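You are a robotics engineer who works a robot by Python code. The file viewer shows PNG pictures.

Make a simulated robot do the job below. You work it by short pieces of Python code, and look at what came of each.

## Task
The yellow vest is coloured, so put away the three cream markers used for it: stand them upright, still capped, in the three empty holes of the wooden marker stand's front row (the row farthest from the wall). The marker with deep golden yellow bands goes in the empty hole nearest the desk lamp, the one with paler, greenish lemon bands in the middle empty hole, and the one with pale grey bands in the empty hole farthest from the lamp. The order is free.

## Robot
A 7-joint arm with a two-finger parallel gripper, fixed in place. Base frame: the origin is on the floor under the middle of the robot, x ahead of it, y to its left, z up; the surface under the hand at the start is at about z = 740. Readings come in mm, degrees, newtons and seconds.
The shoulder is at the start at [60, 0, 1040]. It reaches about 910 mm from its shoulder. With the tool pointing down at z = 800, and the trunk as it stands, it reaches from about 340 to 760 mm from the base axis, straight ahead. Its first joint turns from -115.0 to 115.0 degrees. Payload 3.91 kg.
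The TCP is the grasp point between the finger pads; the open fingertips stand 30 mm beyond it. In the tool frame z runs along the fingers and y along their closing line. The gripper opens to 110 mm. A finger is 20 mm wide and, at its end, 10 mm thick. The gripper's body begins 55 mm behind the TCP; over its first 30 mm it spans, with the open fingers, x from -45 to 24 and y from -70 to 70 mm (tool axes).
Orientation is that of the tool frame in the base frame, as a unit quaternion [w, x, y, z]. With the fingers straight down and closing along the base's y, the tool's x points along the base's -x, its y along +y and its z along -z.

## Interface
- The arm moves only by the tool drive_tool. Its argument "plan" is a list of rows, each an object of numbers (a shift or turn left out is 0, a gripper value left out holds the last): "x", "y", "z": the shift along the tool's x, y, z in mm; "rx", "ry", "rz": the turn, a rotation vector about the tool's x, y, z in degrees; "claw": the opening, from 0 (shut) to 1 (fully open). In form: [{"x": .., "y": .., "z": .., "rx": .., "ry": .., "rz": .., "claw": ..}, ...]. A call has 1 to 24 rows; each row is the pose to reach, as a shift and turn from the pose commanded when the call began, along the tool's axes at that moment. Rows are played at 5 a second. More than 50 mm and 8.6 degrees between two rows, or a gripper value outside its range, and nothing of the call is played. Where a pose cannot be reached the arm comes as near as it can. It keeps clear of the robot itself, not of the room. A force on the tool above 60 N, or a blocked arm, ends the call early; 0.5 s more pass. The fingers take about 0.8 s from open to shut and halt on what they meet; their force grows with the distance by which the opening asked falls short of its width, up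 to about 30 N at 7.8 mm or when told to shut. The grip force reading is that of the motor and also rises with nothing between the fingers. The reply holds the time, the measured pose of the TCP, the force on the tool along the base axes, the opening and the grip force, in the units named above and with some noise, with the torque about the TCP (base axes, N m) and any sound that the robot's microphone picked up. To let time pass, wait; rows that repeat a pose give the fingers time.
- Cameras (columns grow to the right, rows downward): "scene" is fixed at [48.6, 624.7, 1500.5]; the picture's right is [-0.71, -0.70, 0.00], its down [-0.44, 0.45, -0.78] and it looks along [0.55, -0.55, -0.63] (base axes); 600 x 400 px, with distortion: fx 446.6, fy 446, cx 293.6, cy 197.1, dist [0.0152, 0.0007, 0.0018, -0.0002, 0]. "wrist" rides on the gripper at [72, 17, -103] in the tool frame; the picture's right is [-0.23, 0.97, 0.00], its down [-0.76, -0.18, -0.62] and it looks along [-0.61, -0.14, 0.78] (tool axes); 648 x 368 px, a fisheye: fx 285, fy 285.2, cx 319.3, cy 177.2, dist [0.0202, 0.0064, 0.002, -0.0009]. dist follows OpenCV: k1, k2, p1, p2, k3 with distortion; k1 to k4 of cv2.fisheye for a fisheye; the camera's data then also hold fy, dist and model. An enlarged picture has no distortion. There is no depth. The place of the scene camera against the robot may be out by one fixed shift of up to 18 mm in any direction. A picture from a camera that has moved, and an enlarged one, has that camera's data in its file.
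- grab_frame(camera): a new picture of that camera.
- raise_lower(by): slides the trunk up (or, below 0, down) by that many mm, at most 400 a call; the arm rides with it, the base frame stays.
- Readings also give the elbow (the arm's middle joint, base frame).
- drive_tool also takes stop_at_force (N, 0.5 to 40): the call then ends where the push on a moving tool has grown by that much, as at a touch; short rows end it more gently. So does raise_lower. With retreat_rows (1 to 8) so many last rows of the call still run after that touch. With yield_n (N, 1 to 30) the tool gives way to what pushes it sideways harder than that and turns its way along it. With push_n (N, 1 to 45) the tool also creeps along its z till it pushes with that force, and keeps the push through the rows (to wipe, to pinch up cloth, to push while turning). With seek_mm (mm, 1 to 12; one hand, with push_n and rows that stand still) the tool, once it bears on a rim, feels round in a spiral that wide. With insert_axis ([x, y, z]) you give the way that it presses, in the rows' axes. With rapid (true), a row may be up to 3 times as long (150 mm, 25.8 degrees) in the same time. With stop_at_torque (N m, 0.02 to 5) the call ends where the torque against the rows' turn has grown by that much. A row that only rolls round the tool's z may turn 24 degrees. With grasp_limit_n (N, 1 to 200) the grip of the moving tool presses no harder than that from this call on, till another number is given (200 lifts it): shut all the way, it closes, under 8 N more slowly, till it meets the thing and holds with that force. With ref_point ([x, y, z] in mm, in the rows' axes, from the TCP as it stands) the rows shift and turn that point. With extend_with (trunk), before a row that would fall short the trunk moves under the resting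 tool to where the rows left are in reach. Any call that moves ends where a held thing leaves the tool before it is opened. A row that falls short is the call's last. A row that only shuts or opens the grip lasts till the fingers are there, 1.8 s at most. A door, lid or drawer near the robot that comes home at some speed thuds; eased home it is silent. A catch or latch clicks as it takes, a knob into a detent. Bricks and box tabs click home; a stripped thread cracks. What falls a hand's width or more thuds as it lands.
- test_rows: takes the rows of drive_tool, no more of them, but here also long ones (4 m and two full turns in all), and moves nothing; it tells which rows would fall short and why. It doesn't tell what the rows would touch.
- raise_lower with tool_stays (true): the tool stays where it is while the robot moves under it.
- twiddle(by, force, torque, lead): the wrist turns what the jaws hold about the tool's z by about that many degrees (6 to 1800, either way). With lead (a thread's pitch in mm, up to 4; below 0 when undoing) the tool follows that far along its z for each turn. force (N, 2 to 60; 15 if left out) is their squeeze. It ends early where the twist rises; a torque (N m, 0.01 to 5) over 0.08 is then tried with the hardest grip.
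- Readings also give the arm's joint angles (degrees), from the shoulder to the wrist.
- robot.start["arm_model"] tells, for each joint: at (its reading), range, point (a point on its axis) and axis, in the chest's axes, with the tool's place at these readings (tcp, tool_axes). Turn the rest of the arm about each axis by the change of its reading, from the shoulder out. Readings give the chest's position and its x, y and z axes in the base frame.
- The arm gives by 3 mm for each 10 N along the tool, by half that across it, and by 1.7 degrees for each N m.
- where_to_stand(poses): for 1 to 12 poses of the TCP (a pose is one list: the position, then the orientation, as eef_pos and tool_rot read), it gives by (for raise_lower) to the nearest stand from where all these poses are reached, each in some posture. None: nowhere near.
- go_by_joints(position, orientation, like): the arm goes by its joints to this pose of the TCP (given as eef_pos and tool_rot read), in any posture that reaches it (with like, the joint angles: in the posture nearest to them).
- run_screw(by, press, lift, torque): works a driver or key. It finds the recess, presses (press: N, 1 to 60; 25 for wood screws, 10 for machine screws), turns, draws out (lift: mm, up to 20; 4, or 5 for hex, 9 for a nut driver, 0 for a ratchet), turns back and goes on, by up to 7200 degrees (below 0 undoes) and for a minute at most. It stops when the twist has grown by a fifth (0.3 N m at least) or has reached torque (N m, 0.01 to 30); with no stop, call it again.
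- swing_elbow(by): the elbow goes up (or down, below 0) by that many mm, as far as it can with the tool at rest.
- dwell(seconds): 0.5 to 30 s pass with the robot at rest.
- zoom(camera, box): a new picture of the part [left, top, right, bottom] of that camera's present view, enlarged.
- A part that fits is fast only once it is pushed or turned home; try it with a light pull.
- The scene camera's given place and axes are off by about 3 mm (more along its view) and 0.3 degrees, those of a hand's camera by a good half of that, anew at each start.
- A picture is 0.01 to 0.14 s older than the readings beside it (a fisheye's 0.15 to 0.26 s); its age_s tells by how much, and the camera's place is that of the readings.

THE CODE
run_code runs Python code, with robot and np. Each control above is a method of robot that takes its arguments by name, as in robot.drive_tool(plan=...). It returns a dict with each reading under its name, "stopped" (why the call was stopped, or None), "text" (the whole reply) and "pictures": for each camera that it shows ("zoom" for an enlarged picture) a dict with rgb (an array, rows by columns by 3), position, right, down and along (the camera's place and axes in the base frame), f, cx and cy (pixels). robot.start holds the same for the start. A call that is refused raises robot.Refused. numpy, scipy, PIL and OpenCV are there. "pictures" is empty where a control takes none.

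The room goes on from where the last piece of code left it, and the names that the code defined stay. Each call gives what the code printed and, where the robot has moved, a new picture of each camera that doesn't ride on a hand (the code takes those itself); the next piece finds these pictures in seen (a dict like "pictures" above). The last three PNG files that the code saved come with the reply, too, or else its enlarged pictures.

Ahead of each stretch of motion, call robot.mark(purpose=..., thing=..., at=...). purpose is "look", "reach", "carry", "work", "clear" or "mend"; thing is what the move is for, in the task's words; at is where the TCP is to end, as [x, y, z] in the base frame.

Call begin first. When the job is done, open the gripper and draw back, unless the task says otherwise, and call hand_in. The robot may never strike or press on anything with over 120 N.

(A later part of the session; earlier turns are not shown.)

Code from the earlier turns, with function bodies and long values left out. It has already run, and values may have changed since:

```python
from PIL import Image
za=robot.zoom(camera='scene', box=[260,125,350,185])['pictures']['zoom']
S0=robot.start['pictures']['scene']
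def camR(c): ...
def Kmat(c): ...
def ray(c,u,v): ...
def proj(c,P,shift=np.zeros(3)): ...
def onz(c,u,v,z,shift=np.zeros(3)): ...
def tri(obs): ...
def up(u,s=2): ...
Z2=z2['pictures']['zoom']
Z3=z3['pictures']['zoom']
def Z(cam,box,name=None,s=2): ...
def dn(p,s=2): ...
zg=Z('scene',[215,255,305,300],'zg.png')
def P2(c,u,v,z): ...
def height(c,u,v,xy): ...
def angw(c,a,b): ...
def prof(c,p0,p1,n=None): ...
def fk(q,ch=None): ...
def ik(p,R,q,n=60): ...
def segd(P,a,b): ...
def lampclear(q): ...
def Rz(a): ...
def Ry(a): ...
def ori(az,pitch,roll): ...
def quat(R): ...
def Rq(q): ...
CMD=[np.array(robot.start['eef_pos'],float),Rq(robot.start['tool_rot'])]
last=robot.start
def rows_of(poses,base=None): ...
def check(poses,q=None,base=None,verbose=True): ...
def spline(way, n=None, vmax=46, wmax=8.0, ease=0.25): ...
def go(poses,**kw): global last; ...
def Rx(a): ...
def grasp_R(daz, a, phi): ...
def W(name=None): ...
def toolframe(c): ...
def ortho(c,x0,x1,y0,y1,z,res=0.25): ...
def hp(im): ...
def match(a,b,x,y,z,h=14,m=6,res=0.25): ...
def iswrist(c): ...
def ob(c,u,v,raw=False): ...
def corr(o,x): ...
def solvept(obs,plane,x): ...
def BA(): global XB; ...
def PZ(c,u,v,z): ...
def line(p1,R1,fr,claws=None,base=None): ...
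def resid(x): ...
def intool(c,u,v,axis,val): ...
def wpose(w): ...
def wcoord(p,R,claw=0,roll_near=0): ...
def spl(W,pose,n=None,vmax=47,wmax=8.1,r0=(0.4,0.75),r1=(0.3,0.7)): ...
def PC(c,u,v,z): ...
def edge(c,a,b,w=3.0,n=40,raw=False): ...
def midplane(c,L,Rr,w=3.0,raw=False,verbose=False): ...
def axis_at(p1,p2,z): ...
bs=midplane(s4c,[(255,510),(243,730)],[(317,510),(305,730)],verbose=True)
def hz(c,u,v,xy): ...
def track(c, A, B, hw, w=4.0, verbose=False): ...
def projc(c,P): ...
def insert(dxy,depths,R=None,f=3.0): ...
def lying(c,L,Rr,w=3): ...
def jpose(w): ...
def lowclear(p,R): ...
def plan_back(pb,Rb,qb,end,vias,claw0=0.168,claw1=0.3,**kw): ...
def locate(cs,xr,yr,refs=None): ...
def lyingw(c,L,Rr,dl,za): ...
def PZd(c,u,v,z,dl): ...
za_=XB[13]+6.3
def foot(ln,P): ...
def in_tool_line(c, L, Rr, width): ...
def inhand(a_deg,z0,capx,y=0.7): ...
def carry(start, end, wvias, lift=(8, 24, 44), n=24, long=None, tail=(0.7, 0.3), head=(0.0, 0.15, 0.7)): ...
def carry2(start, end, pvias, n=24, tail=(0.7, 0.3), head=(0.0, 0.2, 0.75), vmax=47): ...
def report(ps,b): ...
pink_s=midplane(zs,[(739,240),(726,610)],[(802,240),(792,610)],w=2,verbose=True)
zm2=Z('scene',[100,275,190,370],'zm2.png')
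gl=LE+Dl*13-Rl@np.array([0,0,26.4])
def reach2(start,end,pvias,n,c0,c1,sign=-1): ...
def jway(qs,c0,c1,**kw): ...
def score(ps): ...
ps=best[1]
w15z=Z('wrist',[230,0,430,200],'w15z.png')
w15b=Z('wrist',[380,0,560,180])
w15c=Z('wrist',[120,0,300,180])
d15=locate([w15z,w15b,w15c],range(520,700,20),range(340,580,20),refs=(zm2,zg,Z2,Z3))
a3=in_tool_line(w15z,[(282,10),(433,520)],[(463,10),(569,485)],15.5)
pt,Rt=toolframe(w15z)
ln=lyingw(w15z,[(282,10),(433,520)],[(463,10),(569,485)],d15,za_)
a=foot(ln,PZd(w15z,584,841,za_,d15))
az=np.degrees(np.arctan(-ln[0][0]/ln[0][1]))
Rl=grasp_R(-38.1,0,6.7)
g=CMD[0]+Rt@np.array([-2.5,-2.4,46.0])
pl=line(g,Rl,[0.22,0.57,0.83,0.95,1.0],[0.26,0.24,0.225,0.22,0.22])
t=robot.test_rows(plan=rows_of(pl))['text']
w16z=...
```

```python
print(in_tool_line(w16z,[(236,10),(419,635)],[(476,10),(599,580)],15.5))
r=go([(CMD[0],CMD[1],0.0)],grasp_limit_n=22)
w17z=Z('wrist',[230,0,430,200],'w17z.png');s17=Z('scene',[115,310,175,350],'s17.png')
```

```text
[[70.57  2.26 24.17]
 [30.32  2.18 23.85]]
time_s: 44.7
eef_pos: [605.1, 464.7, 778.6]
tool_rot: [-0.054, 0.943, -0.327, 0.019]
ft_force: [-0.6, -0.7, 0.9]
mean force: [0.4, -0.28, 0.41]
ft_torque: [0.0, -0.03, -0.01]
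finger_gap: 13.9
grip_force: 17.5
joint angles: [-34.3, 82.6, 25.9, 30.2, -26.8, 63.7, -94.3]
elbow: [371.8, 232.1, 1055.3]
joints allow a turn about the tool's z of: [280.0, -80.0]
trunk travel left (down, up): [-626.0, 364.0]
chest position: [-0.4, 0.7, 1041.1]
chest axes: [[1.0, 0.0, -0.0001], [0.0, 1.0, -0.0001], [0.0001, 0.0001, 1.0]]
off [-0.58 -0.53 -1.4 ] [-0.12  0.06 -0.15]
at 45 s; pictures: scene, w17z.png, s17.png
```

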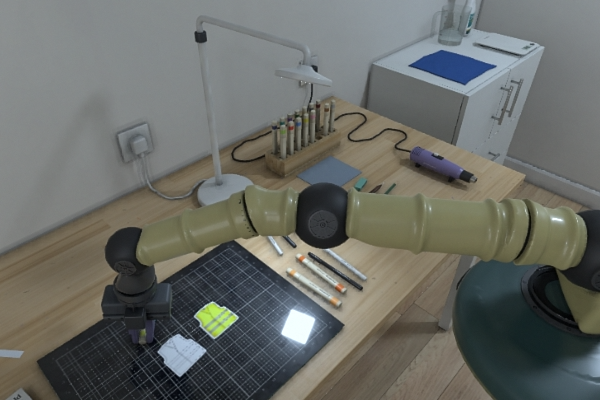

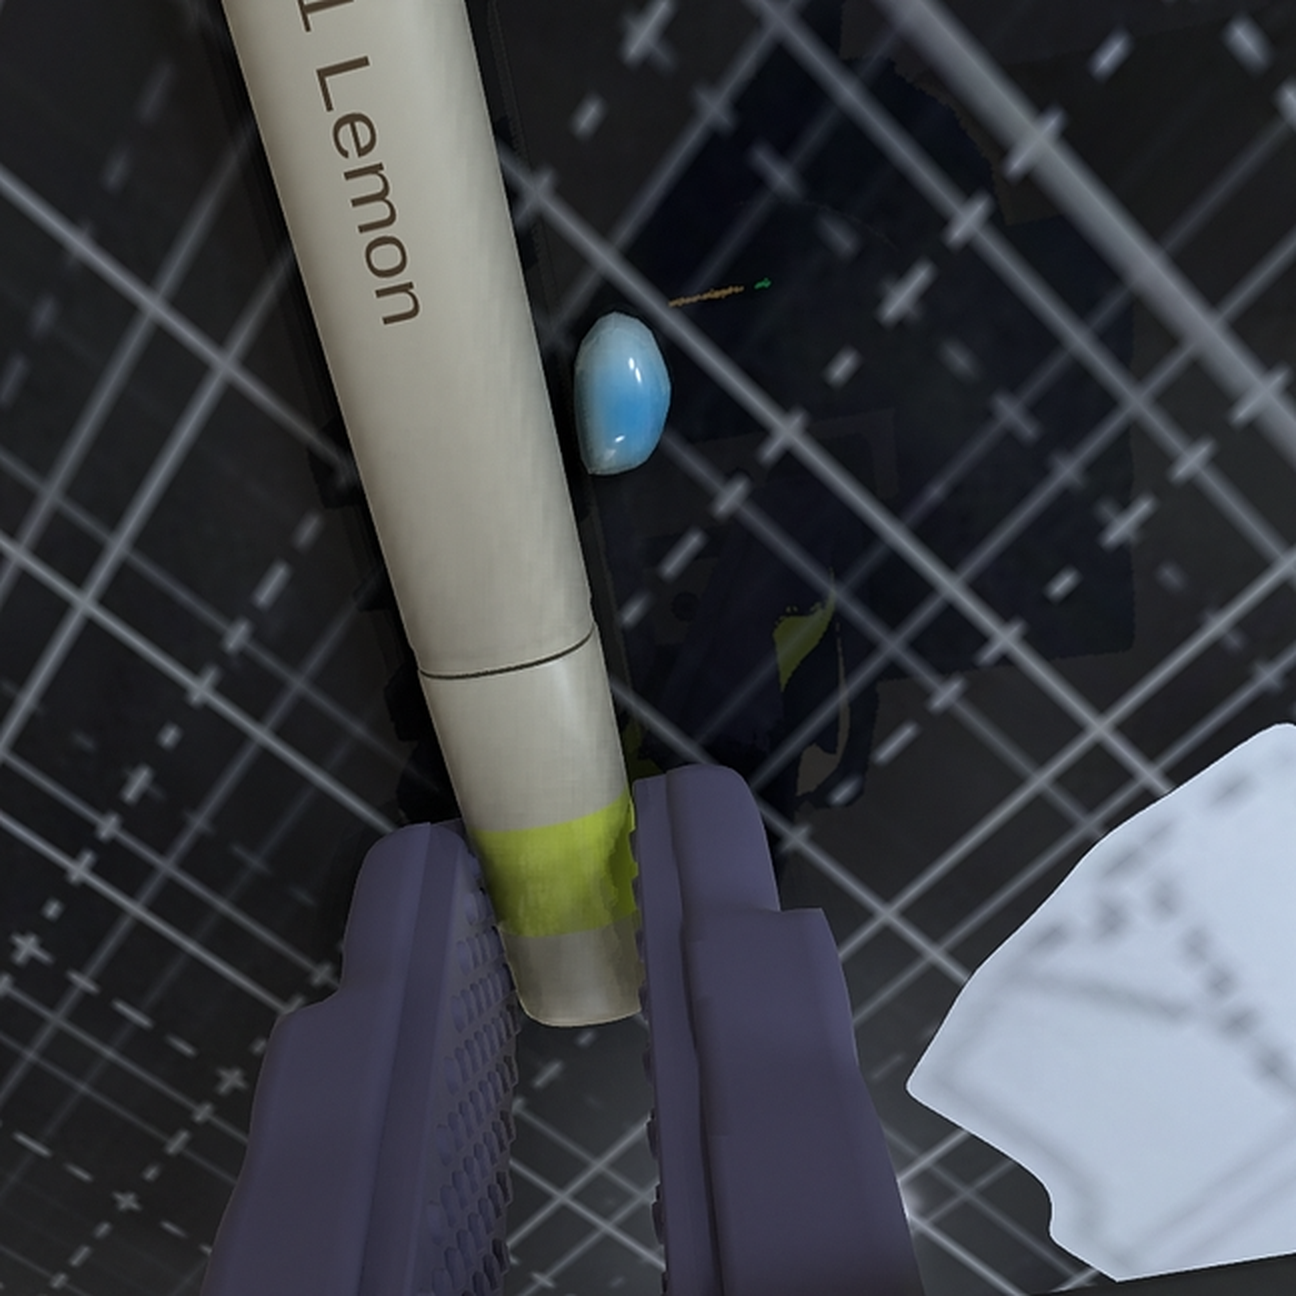

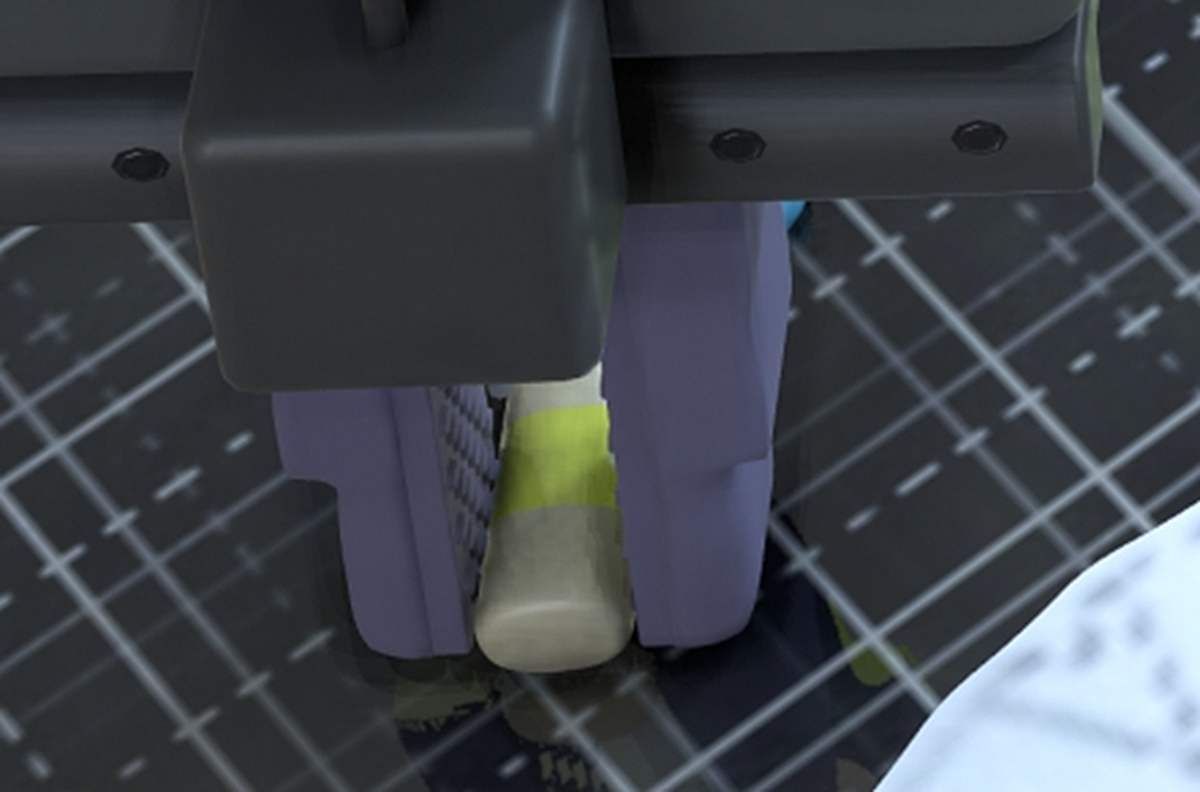

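```python
print(in_tool_line(w17z,[(226,10),(409,635)],[(467,10),(589,580)],15.5))
botT=np.array([133.5,1.0,25.3]);Ri=ori(-5,90,0)
pe=np.array([791,-263.2,809])-Ri@botT;print(pe)
c0=CMD[0]
ps=carry2(CMD,(pe,Ri),[c0+[-1,-1,32],[560,400,865],[520,270,910],[535,110,940],[605,-70,955],[690,-212,950]])
report(ps,botT)
```

```text
[[70.71  1.63 24.15]
 [30.43  1.27 24.08]]
[ 765.71 -261.99  942.5 ]
[605.5 465.1 792.6] step 13 mm 0.0 deg q [-34.  81.  26.  31. -27.  64. -94.] err 0.000 lamp 185
[604.2 463.7 815.7] step 23 mm 1.5 deg q [-33.  77.  26.  37. -26.  62. -92.] err 0.000 lamp 173
[591.8 448.3 836.9] step 29 mm 5.4 deg q [-29.  68.  26.  55. -26.  50. -85.] err 0.000 lamp 148
[573.1 422.5 853.3] step 36 mm 7.3 deg q [-25.  59.  25.  73. -26.  37. -78.] err 0.000 lamp 137
[554.8 388.9 870.6] step 42 mm 7.3 deg q [-21.  52.  23.  88. -25.  24. -72.] err 0.000 lamp 131
[539.1 352.7 885.6] step 42 mm 7.3 deg q [-18.  45.  22. 101. -24.  12. -69.] err 0.000 lamp 123
[526.3 314.6 898. ] step 42 mm 7.3 deg q [-14.  40.  21. 111. -23.   1. -66.] err 0.000 lamp 111
[520.1 274.4 908.9] step 42 mm 7.3 deg q [ -8.  37.  22. 119. -22.  -8. -65.] err 0.000 lamp 97
[521.1 233.5 918.6] step 42 mm 7.3 deg q [  0.  35.  25. 125. -23. -16. -64.] err 0.000 lamp 85
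[524.4 192.3 927.1] step 42 mm 7.3 deg q [  9.  35.  28. 130. -26. -23. -62.] err 0.000 lamp 81
[529.2 151.1 934.4] step 42 mm 7.3 deg q [ 17.  35.  30. 133. -29. -29. -60.] err 0.000 lamp 79
[535.  109.7 940. ] step 42 mm 7.3 deg q [ 25.  36.  32. 135. -33. -34. -57.] err 0.000 lamp 77
[544.4  69.  944.8] step 42 mm 7.3 deg q [ 33.  38.  33. 135. -37. -39. -54.] err 0.000 lamp 74
[558.6  29.5 949.1] step 42 mm 7.3 deg q [ 39.  40.  34. 134. -41. -42. -50.] err 0.000 lamp 73
[575.5  -8.9 952.5] step 42 mm 7.3 deg q [ 44.  43.  34. 131. -44. -44. -46.] err 0.000 lamp 77
[593.8 -46.8 954.6] step 42 mm 7.3 deg q [ 48.  46.  35. 128. -45. -46. -42.] err 0.000 lamp 89
[612.  -84.8 954.9] step 42 mm 7.3 deg q [ 51.  50.  36. 124. -46. -48. -38.] err 0.000 lamp 108
[ 630.5 -122.6  954.2] step 42 mm 7.3 deg q [ 54.  53.  36. 119. -47. -49. -34.] err 0.000 lamp 132
[ 650.8 -159.6  952.9] step 42 mm 7.3 deg q [ 55.  56.  37. 114. -46. -49. -30.] err 0.000 lamp 159
[ 674.5 -194.4  951.1] step 42 mm 7.3 deg q [ 56.  60.  38. 108. -44. -49. -26.] err 0.000 lamp 186
[ 703.8 -224.4  948.9] step 42 mm 7.3 deg q [ 55.  64.  39. 101. -42. -48. -23.] err 0.000 lamp 210
[ 733.1 -244.8  946. ] step 36 mm 7.3 deg q [ 53.  67.  40.  94. -37. -48. -21.] err 0.000 lamp 223
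[ 755.1 -256.9  943.6] step 25 mm 5.1 deg q [ 51.  70.  41.  88. -33. -47. -20.] err 0.000 lamp 226
[ 765.7 -262.   942.5] step 12 mm 2.2 deg q [ 50.  71.  41.  86. -32. -47. -19.] err 0.000 lamp 224
[[ 712.  709.  692.  666.  641.  618.  598.  584.  578.  574.  573.  573.
   577.  586.  599.  615.  631.  648.  668.  692.  723.  755.  779.  791.]
 [ 384.  381.  361.  330.  292.  252.  212.  171.  130.   91.   52.   15.
   -20.  -54.  -85. -115. -144. -173. -200. -225. -245. -256. -261. -263.]
 [ 767.  790.  807.  819.  830.  839.  845.  848.  851.  852.  852.  850.
   848.  845.  842.  839.  834.  829.  824.  820.  816.  812.  810.  809.]] [762, 785, 807, 824, 842, 858, 872, 884, 896, 906, 914, 915, 912, 906, 899, 891, 883, 874, 866, 859, 853, 847, 843, 842]
every row is in reach
at 45 s; pictures: scene
```

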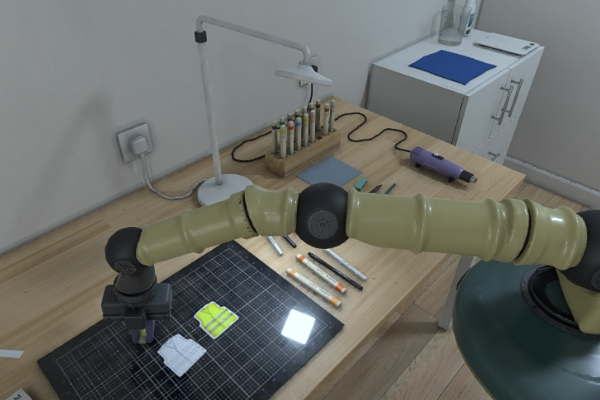

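```python
robot.mark(purpose='carry',thing='marker with paler, greenish lemon bands',at=[790.4,-262,882])
r=go(ps)
w18z=Z('wrist',[200,0,440,200],'w18z.png');print(toolframe(w18z)[0],fk(last['joint angles'])[0])
s18=Z('scene',[280,85,370,157],'s18.png')
```

```text
time_s: 50.1
eef_pos: [764.4, -260.2, 940.3]
tool_rot: [0.706, 0.03, 0.706, -0.033]
ft_force: [-1.0, 0.6, 0.7]
ft_torque: [0.03, 0.06, 0.02]
finger_gap: 13.8
grip_force: 17.3
joint angles: [49.4, 70.6, 40.1, 86.1, -31.2, -47.5, -19.0]
elbow: [322.8, -268.8, 1144.3]
joints allow a turn about the tool's z of: [180.0, -270.0]
trunk travel left (down, up): [-626.0, 364.0]
chest position: [-0.0, -0.2, 1041.9]
chest axes: [[1.0, 0.0, -0.0001], [0.0, 1.0, 0.0001], [0.0001, -0.0001, 1.0]]
off [-1.31  1.79 -2.2 ] [-0.24  0.01 -0.11]
[ 765.72 -260.19  938.85] [ 764.55 -259.4   940.74]
at 50 s; pictures: scene, w18z.png, s18.png
```

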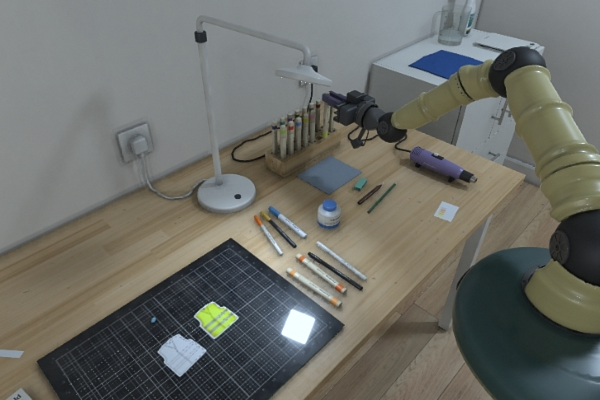

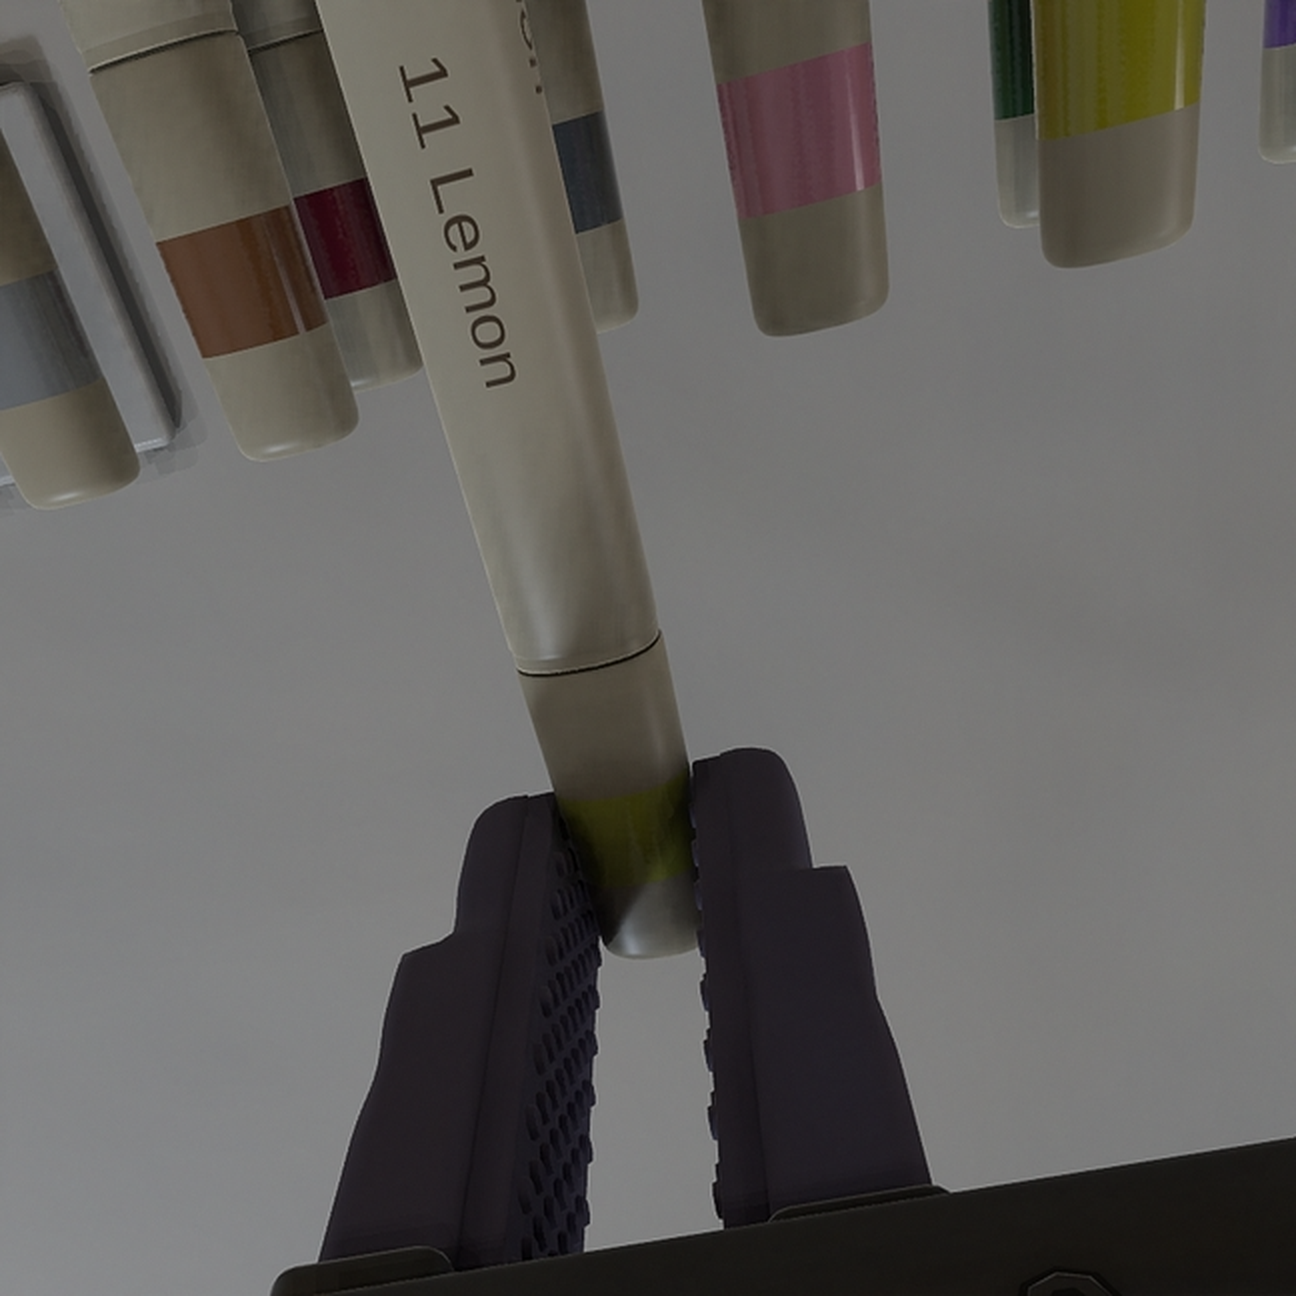

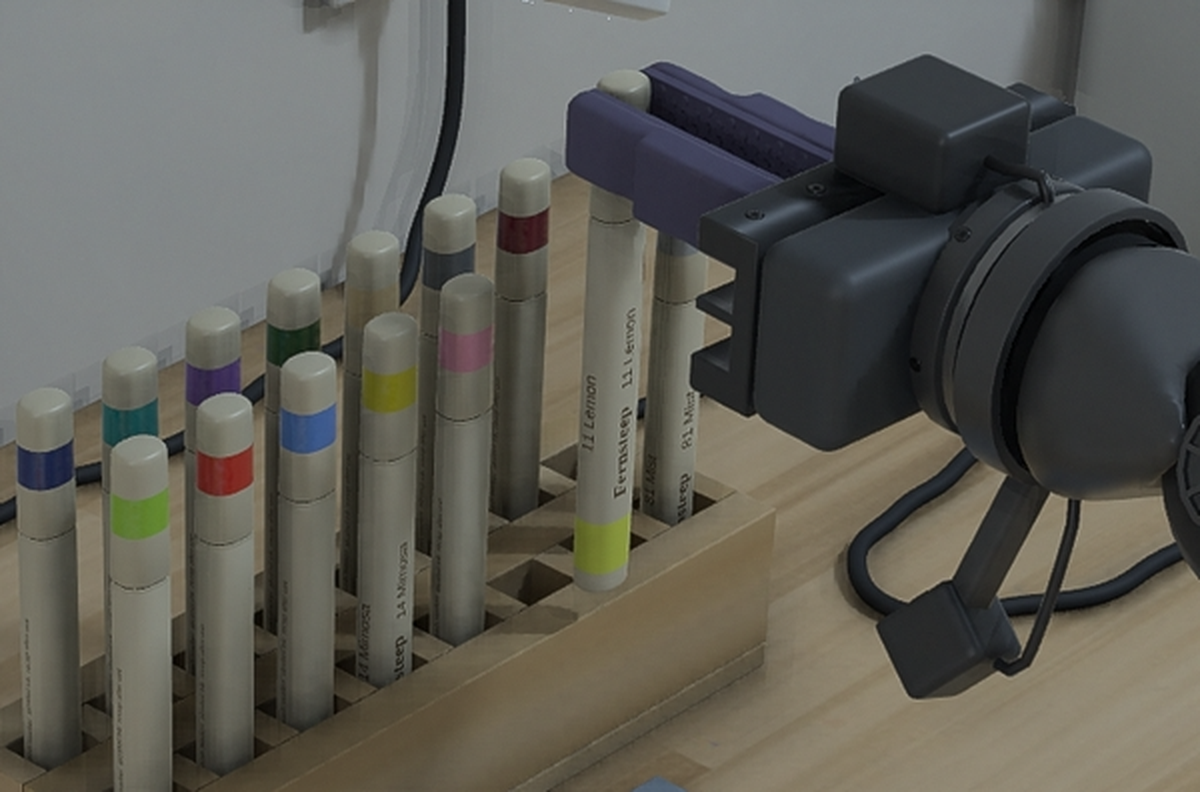

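```python
pink_w=midplane(w18z,[(705,10),(752,310)],[(869,10),(888,280)],w=2,verbose=True)
brown_w=midplane(w18z,[(95,85),(236,440)],[(244,50),(356,405)],w=2,verbose=True)
Pk=axis_at(pink_s,pink_w,875);Br=axis_at(bs,brown_w,875);print(Pk,Br,(Pk+Br)/2)
ms=midplane(s18,[(588,230),(574,565)],[(645,230),(628,565)],w=2,verbose=True)
mw=midplane(w18z,[(319,10),(510,645)],[(532,10),(655,605)],w=2,verbose=True)
for z in (808,880,940): print(axis_at(ms,mw,z))
print(hz(s18,600,578,axis_at(ms,mw,808)),hz(s18,624,82,axis_at(ms,mw,950)))
```

```text
edge [703.04  10.31] [752.32 309.95] 0.09
   edge [869.15   9.99] [888.55 279.96] 0.08
   edge [91.53 86.38] [236.25 439.9 ] 0.11
   edge [246.86  49.1 ] [356.21 404.93] 0.21
[ 816.65 -233.92  875.  ] [ 815.39 -292.27  875.  ] [ 816.02 -263.1   875.  ]
   edge [587.52 229.98] [572.46 564.94] 0.09
   edge [646.09 230.06] [628.31 565.02] 0.21
   edge [317.75  10.37] [507.01 645.9 ] 0.07
   edge [527.69  10.89] [653.89 605.23] 0.22
[ 788.92 -260.46  808.  ]
[ 789.96 -261.23  880.  ]
[ 790.82 -261.86  940.  ]
[ 788.86 -260.51  806.38] [ 790.98 -261.96  950.05]
at 50 s; pictures: none, as the robot has not moved
```

```python
Rn=Rx(-0.5)@Ry(-0.75)@CMD[1]
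p1=CMD[0]+[24.3,-0.6,-8.5]
pl=line(p1,Rn,[0.25,0.62,0.9,1.0,1.0])
pl=[(np.r_[p[:2],CMD[0][2]-dz],R,None) for (p,R,_),dz in zip(pl,[0.5,2,5,7.5,8.5])]
r=go(pl)
w19z=Z('wrist',[200,0,440,200],'w19z.png');print(toolframe(w19z)[0],fk(last['joint angles'])[0])
s19=Z('scene',[290,95,350,147],'s19.png')
```

```text
time_s: 51.2
eef_pos: [788.5, -260.2, 934.7]
tool_rot: [0.709, 0.028, 0.704, -0.035]
ft_force: [0.3, -0.3, -0.1]
ft_torque: [-0.02, 0.03, 0.0]
finger_gap: 13.8
grip_force: 17.4
joint angles: [46.8, 73.2, 39.8, 79.7, -32.2, -45.1, -17.8]
elbow: [338.3, -261.8, 1126.0]
joints allow a turn about the tool's z of: [170.0, -270.0]
trunk travel left (down, up): [-626.0, 364.0]
chest position: [0.2, -0.1, 1041.9]
chest axes: [[1.0, 0.0, -0.0003], [0.0, 1.0, 0.0], [0.0003, 0.0, 1.0]]
off [-1.51  2.39  0.7 ] [-0.08  0.37 -0.11]
[ 788.8  -260.42  933.77] [ 787.79 -259.84  933.75]
at 51 s; pictures: scene, w19z.png, s19.png
```

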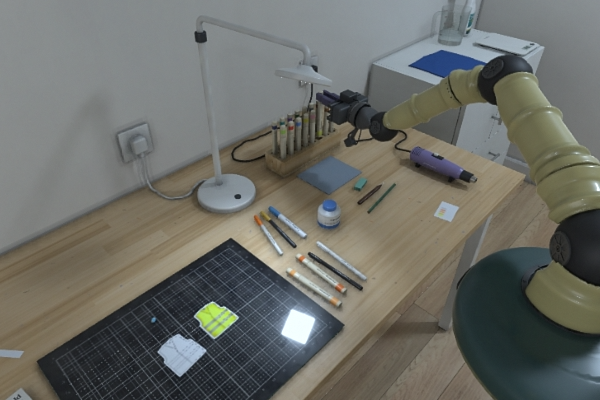

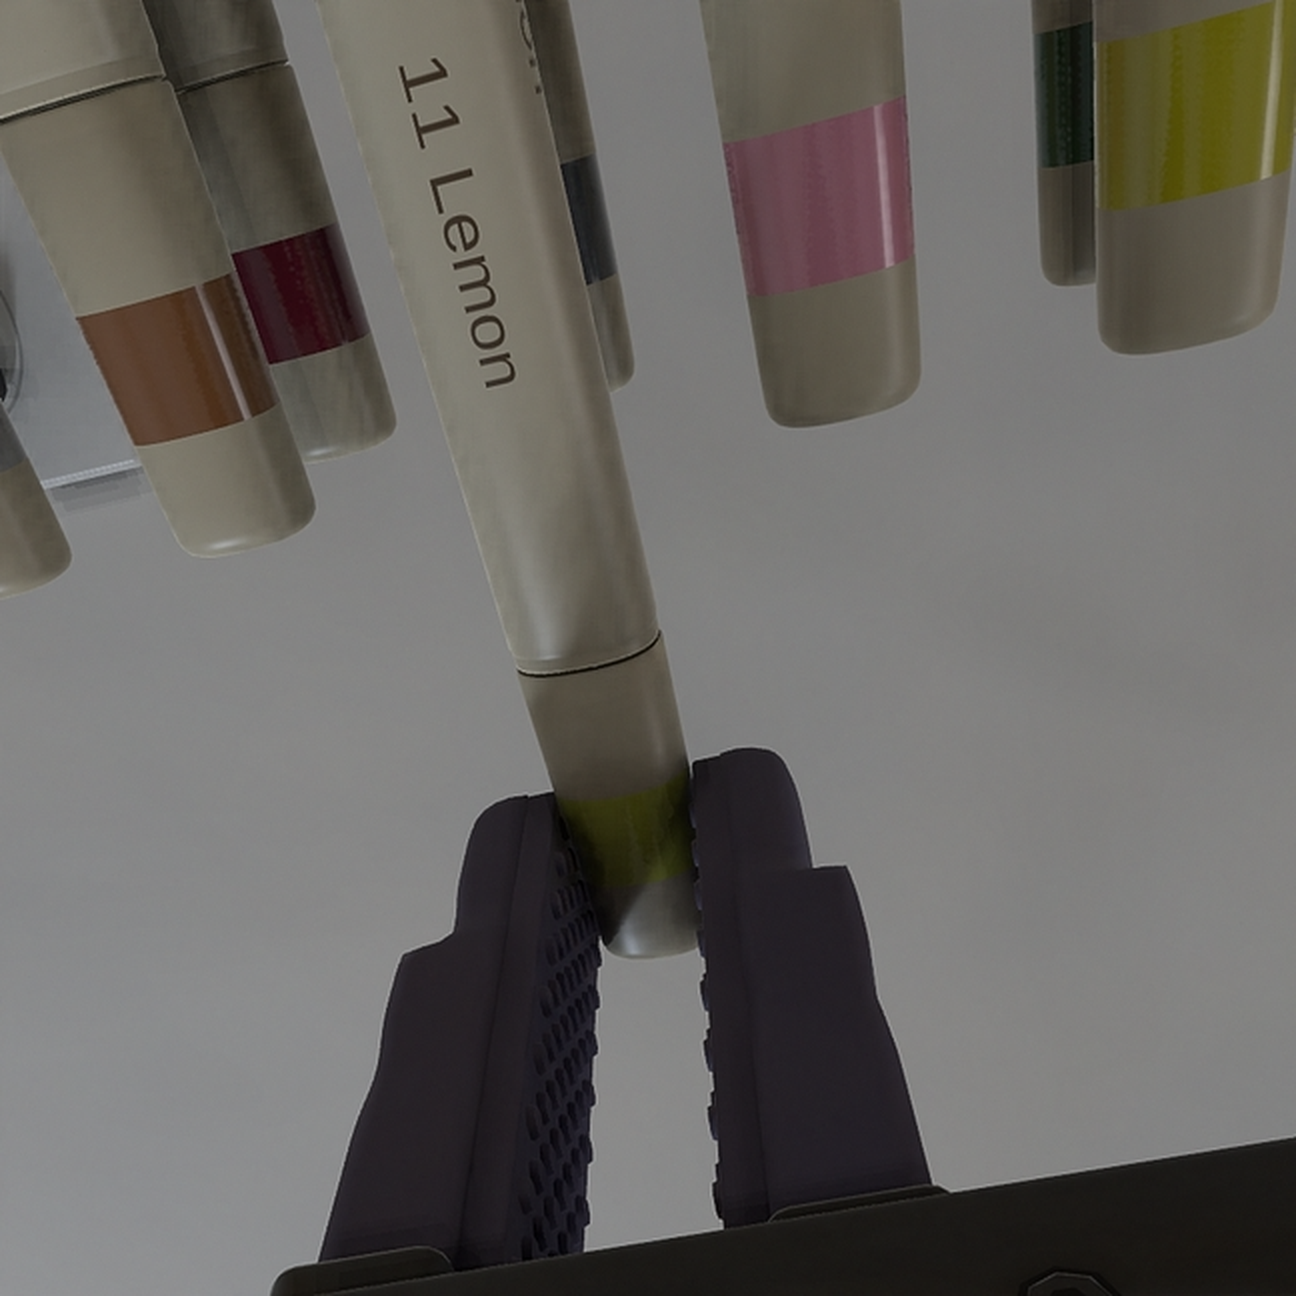

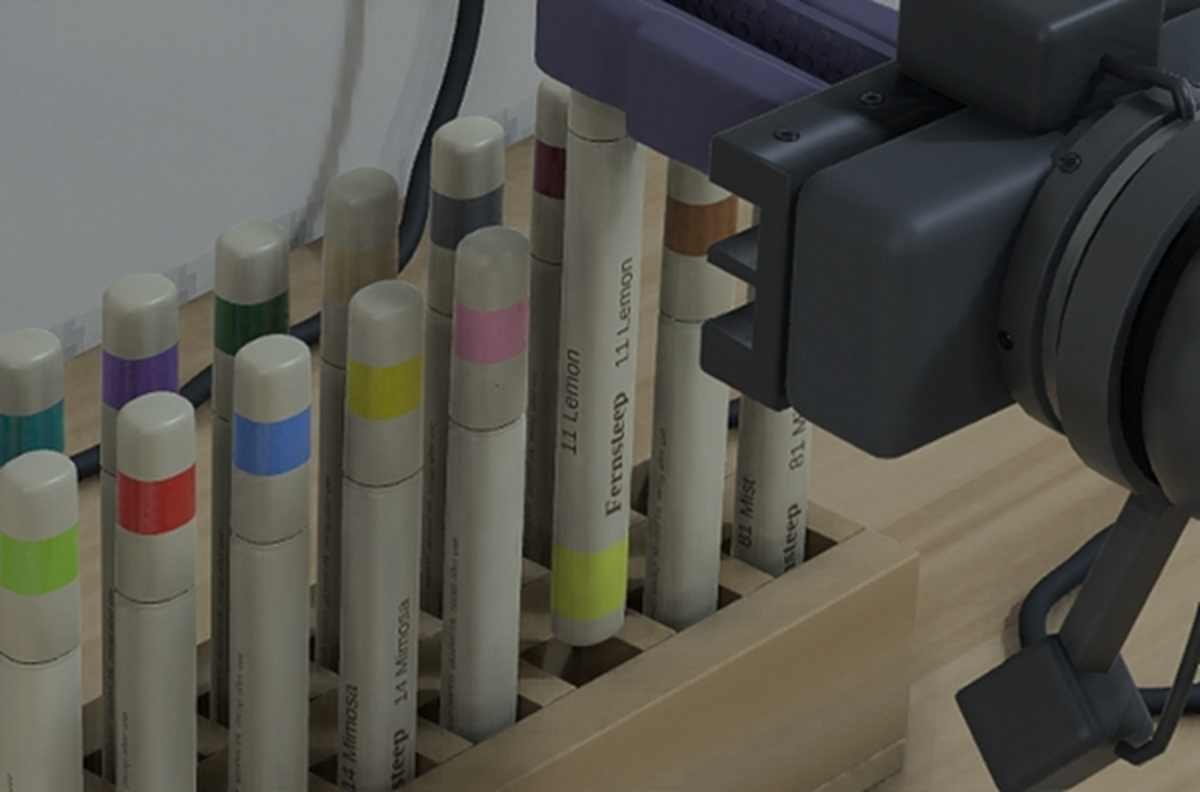

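```python
pink_w=midplane(w19z,[(701,10),(764,400)],[(901,10),(919,365)],w=2,verbose=True)
brown_w=midplane(w19z,[(8,160),(176,535)],[(175,95),(312,490)],w=2,verbose=True)
Pk=axis_at(pink_s,pink_w,875);Br=axis_at(bs,brown_w,875);print(Pk,Br,(Pk+Br)/2)
ms=midplane(s19,[(567,150),(551,610)],[(644,160),(625,610)],w=2,verbose=True)
mw=midplane(w19z,[(317.7,10.4),(507,645.9)],[(527.7,10.9),(653.9,605.2)],w=1.5,verbose=True)
for z in (795,880,934): print(axis_at(ms,mw,z))
print(hz(s19,588,628,axis_at(ms,mw,800)),'seam',hz(s19,606,130,axis_at(ms,mw,905)),hz(s19,488,419,Pk))
print('hole',np.mean([PZ(za,u,v,792.7) for u,v in [(729,172),(783,142),(834,168),(779,198)]],0))
```

```text
edge [700.31  10.11] [763.66 400.05] 0.05
   edge [900.75  10.01] [920.75 364.91] 0.08
   edge [  5.6  161.07] [175.61 535.17] 0.27
   edge [175.98  94.66] [311.28 490.25] 0.25
[ 816.49 -233.74  875.  ] [ 815.64 -292.57  875.  ] [ 816.07 -263.16  875.  ]
   edge [566.16 149.97] [549.4  609.94] 0.13
   edge [644.98 160.04] [624.79 609.99] 0.1
   edge [319.89   9.75] [509.92 645.03] 0.15
   edge [526.61  11.13] [654.41 605.09] 0.21
[ 813.43 -262.04  795.  ]
[ 813.69 -261.91  880.  ]
[ 813.85 -261.83  934.  ]
[ 813.2  -262.24  800.01] seam [ 813.85 -261.8   908.12] [ 816.33 -233.88  856.75]
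hole [ 815.64 -263.43  792.7 ]
at 51 s; pictures: none, as the robot has not moved
```

```python
pS=CMD[0].copy()
r=insert([2.1,-1.3],[1,2.5,4.5,7,9.5,12.5,17,22,27,32,37,42,46,49,50.7,52,53])
w20z=Z('wrist',[200,0,440,200],'w20z.png');print(toolframe(w20z)[0],fk(last['joint angles'])[0])
s20=Z('scene',[280,85,370,157],'s20.png')
```

```text
time_s: 55.3
eef_pos: [791.7, -263.4, 884.5]
tool_rot: [0.711, 0.027, 0.701, -0.038]
ft_force: [0.7, 0.5, 2.4]
ft_torque: [0.01, -0.05, 0.0]
finger_gap: 13.8
grip_force: 17.6
joint angles: [46.0, 79.2, 39.5, 75.3, -35.7, -46.6, -17.6]
elbow: [346.7, -259.9, 1078.8]
joints allow a turn about the tool's z of: [150.0, -260.0]
trunk travel left (down, up): [-621.0, 369.0]
chest position: [0.1, 0.3, 1034.9]
chest axes: [[1.0, 0.0, 0.0], [0.0, 1.0, 0.0], [0.0, 0.0, 1.0]]
stopped in row 17: the force on the tool changed by as much as was asked; the commanded pose now lies on the row's line, as far along as the tool got
off [0. 0. 0.] [0. 0. 0.]
[ 791.69 -261.99  882.42] [ 791.36 -262.24  889.23]
at 55 s; pictures: scene, w20z.png, s20.png
```

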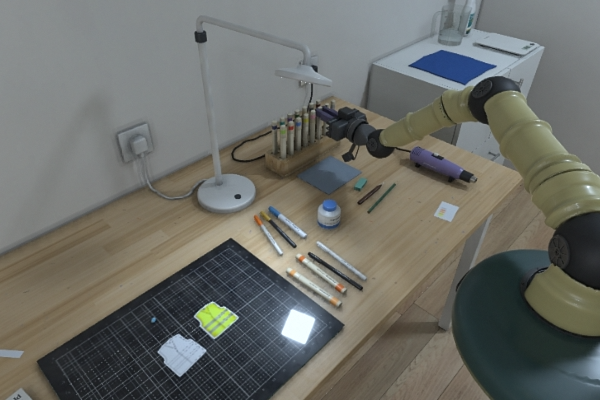

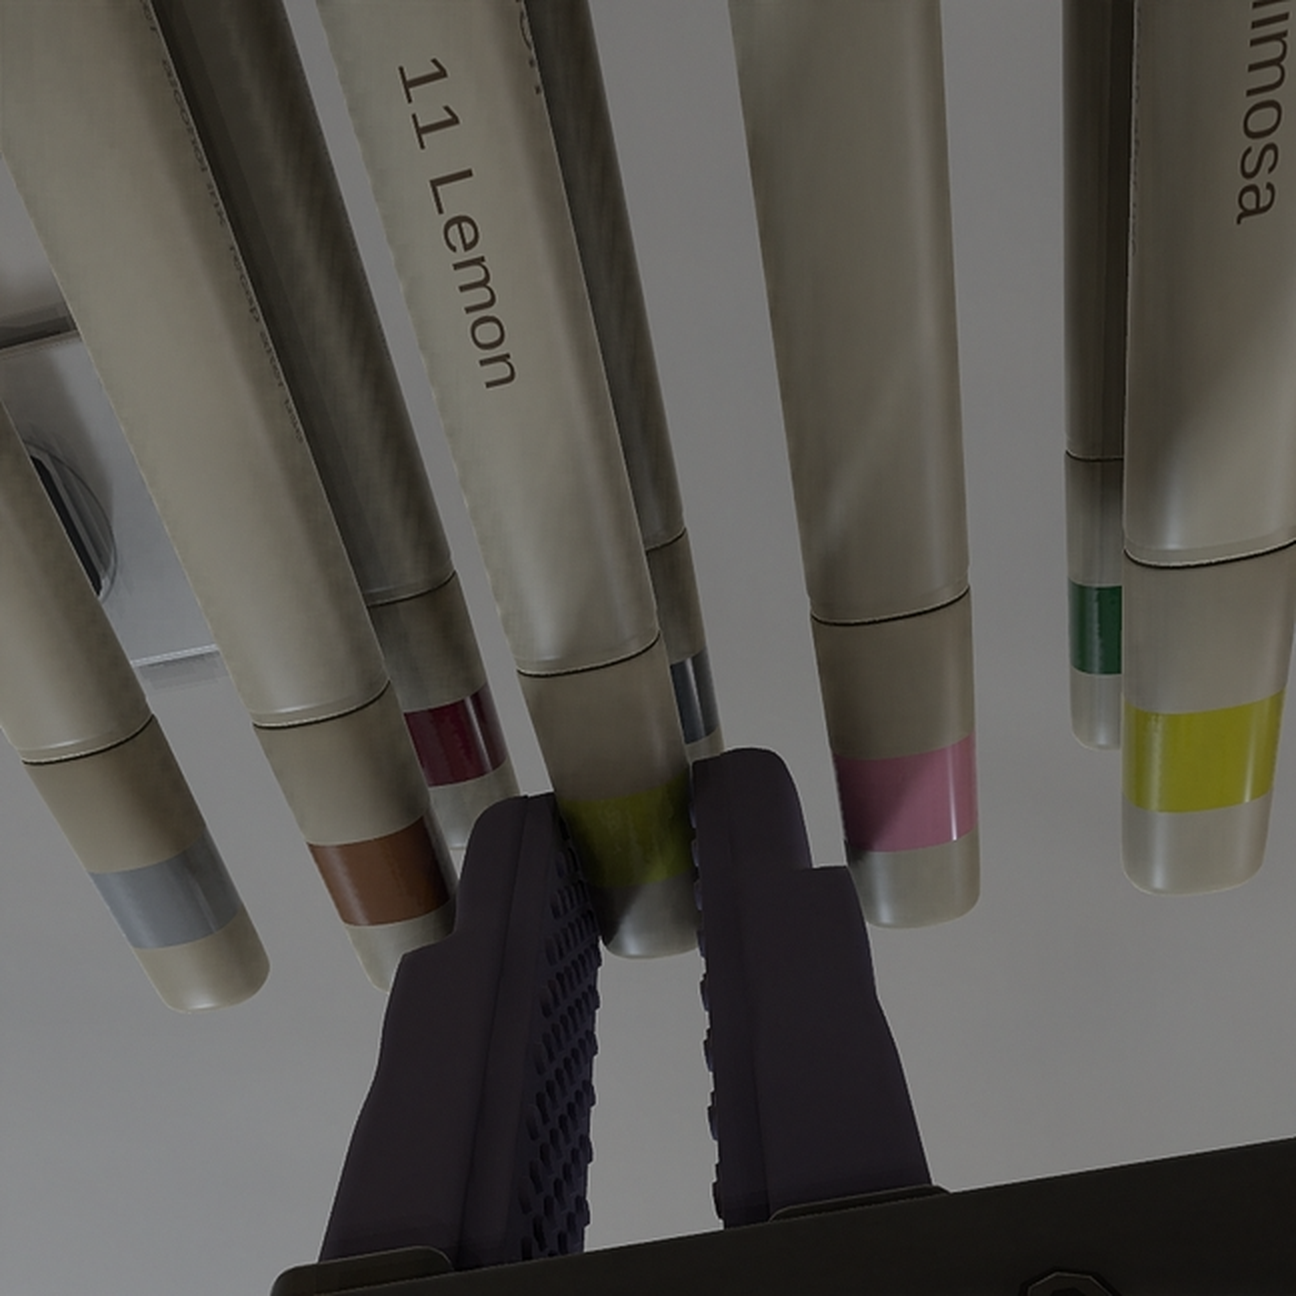

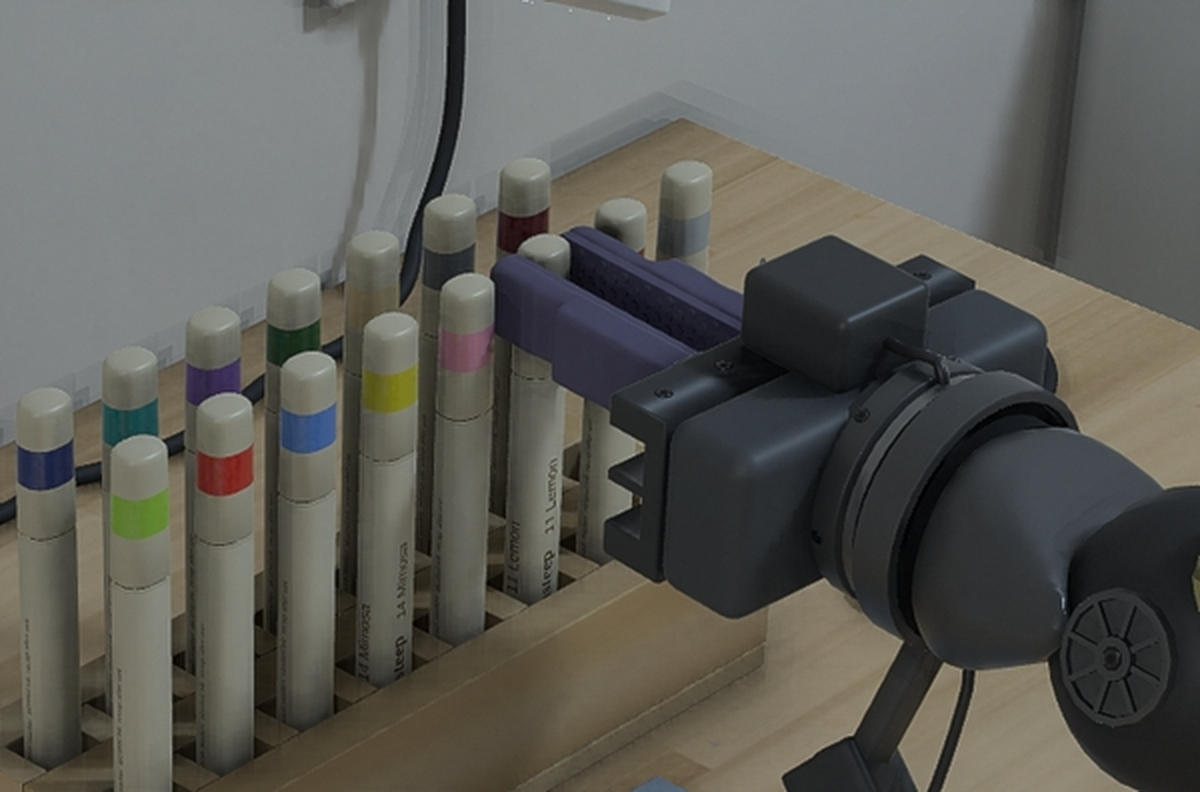

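```python
CMD[0]=np.array([pS[0]+2.1,pS[1]-1.3,883.0]);CMD[1]=Rn.copy()
p0,R0=CMD[0].copy(),CMD[1].copy();back=-R0[:,2]
steps=[(0,0,0.167),(6,0.5,0.167),(22,2,0.167),(48,7,0.167),(80,18,0.4),(110,32,0.7),(130,43,0.95),(138,48,1.0)]
pl=[(p0+back*d+[0,0,h],R0,c) for d,h,c in steps]
chest=np.array(last['chest position']);check(pl)
robot.mark(purpose='clear',thing='marker with paler, greenish lemon bands',at=[float(v) for v in pl[-1][0]])
r=go(pl)
s21=Z('scene',[255,92,355,182],'s21.png')
w21=W('w21.png')
S1=robot.grab_frame(camera='scene')['pictures']['scene']
Image.fromarray(np.hstack([S0['rgb'],S1['rgb']])).resize((1800,600),Image.LANCZOS).save('cmp.png')
```

```text
[ 792.1 -263.9  883. ] step 0 mm 0.0 deg q [ 46.  79.  40.  75. -36. -46. -17.] err 0.000 lamp 246
[ 786.1 -263.4  883.4] step 6 mm 0.0 deg q [ 47.  79.  40.  77. -36. -47. -18.] err 0.000 lamp 247
[ 770.2 -262.   884.7] step 16 mm 0.0 deg q [ 48.  77.  39.  81. -35. -49. -19.] err 0.000 lamp 251
[ 744.3 -259.7  889.3] step 26 mm 0.0 deg q [ 51.  75.  39.  88. -35. -53. -21.] err 0.000 lamp 255
[ 712.4 -256.9  899.9] step 34 mm 0.0 deg q [ 54.  72.  39.  96. -34. -56. -22.] err 0.000 lamp 255
[ 682.5 -254.3  913.5] step 33 mm 0.0 deg q [ 57.  69.  39. 103. -34. -59. -23.] err 0.000 lamp 246
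[ 662.6 -252.6  924.2] step 23 mm 0.0 deg q [ 59.  67.  40. 108. -33. -61. -24.] err 0.000 lamp 240
[ 654.6 -251.9  929.1] step 9 mm 0.0 deg q [ 60.  66.  40. 110. -33. -62. -24.] err 0.000 lamp 237
time_s: 57.3
eef_pos: [655.7, -251.3, 928.6]
tool_rot: [0.71, 0.027, 0.703, -0.036]
ft_force: [1.2, -1.0, -0.2]
ft_torque: [0.01, 0.04, 0.02]
finger_gap: 110.2
grip_force: 0.1
joint angles: [59.5, 65.3, 39.4, 109.9, -32.9, -61.7, -24.2]
elbow: [268.8, -301.2, 1172.9]
joints allow a turn about the tool's z of: [180.0, -270.0]
trunk travel left (down, up): [-621.0, 369.0]
chest position: [0.1, 0.3, 1034.8]
chest axes: [[1.0, 0.0, -0.0001], [0.0, 1.0, 0.0], [0.0001, 0.0, 1.0]]
off [ 1.05  0.58 -0.5 ] [-0.25  0.21 -0.11]
at 57 s; pictures: scene, s21.png, w21.png, cmp.png
```

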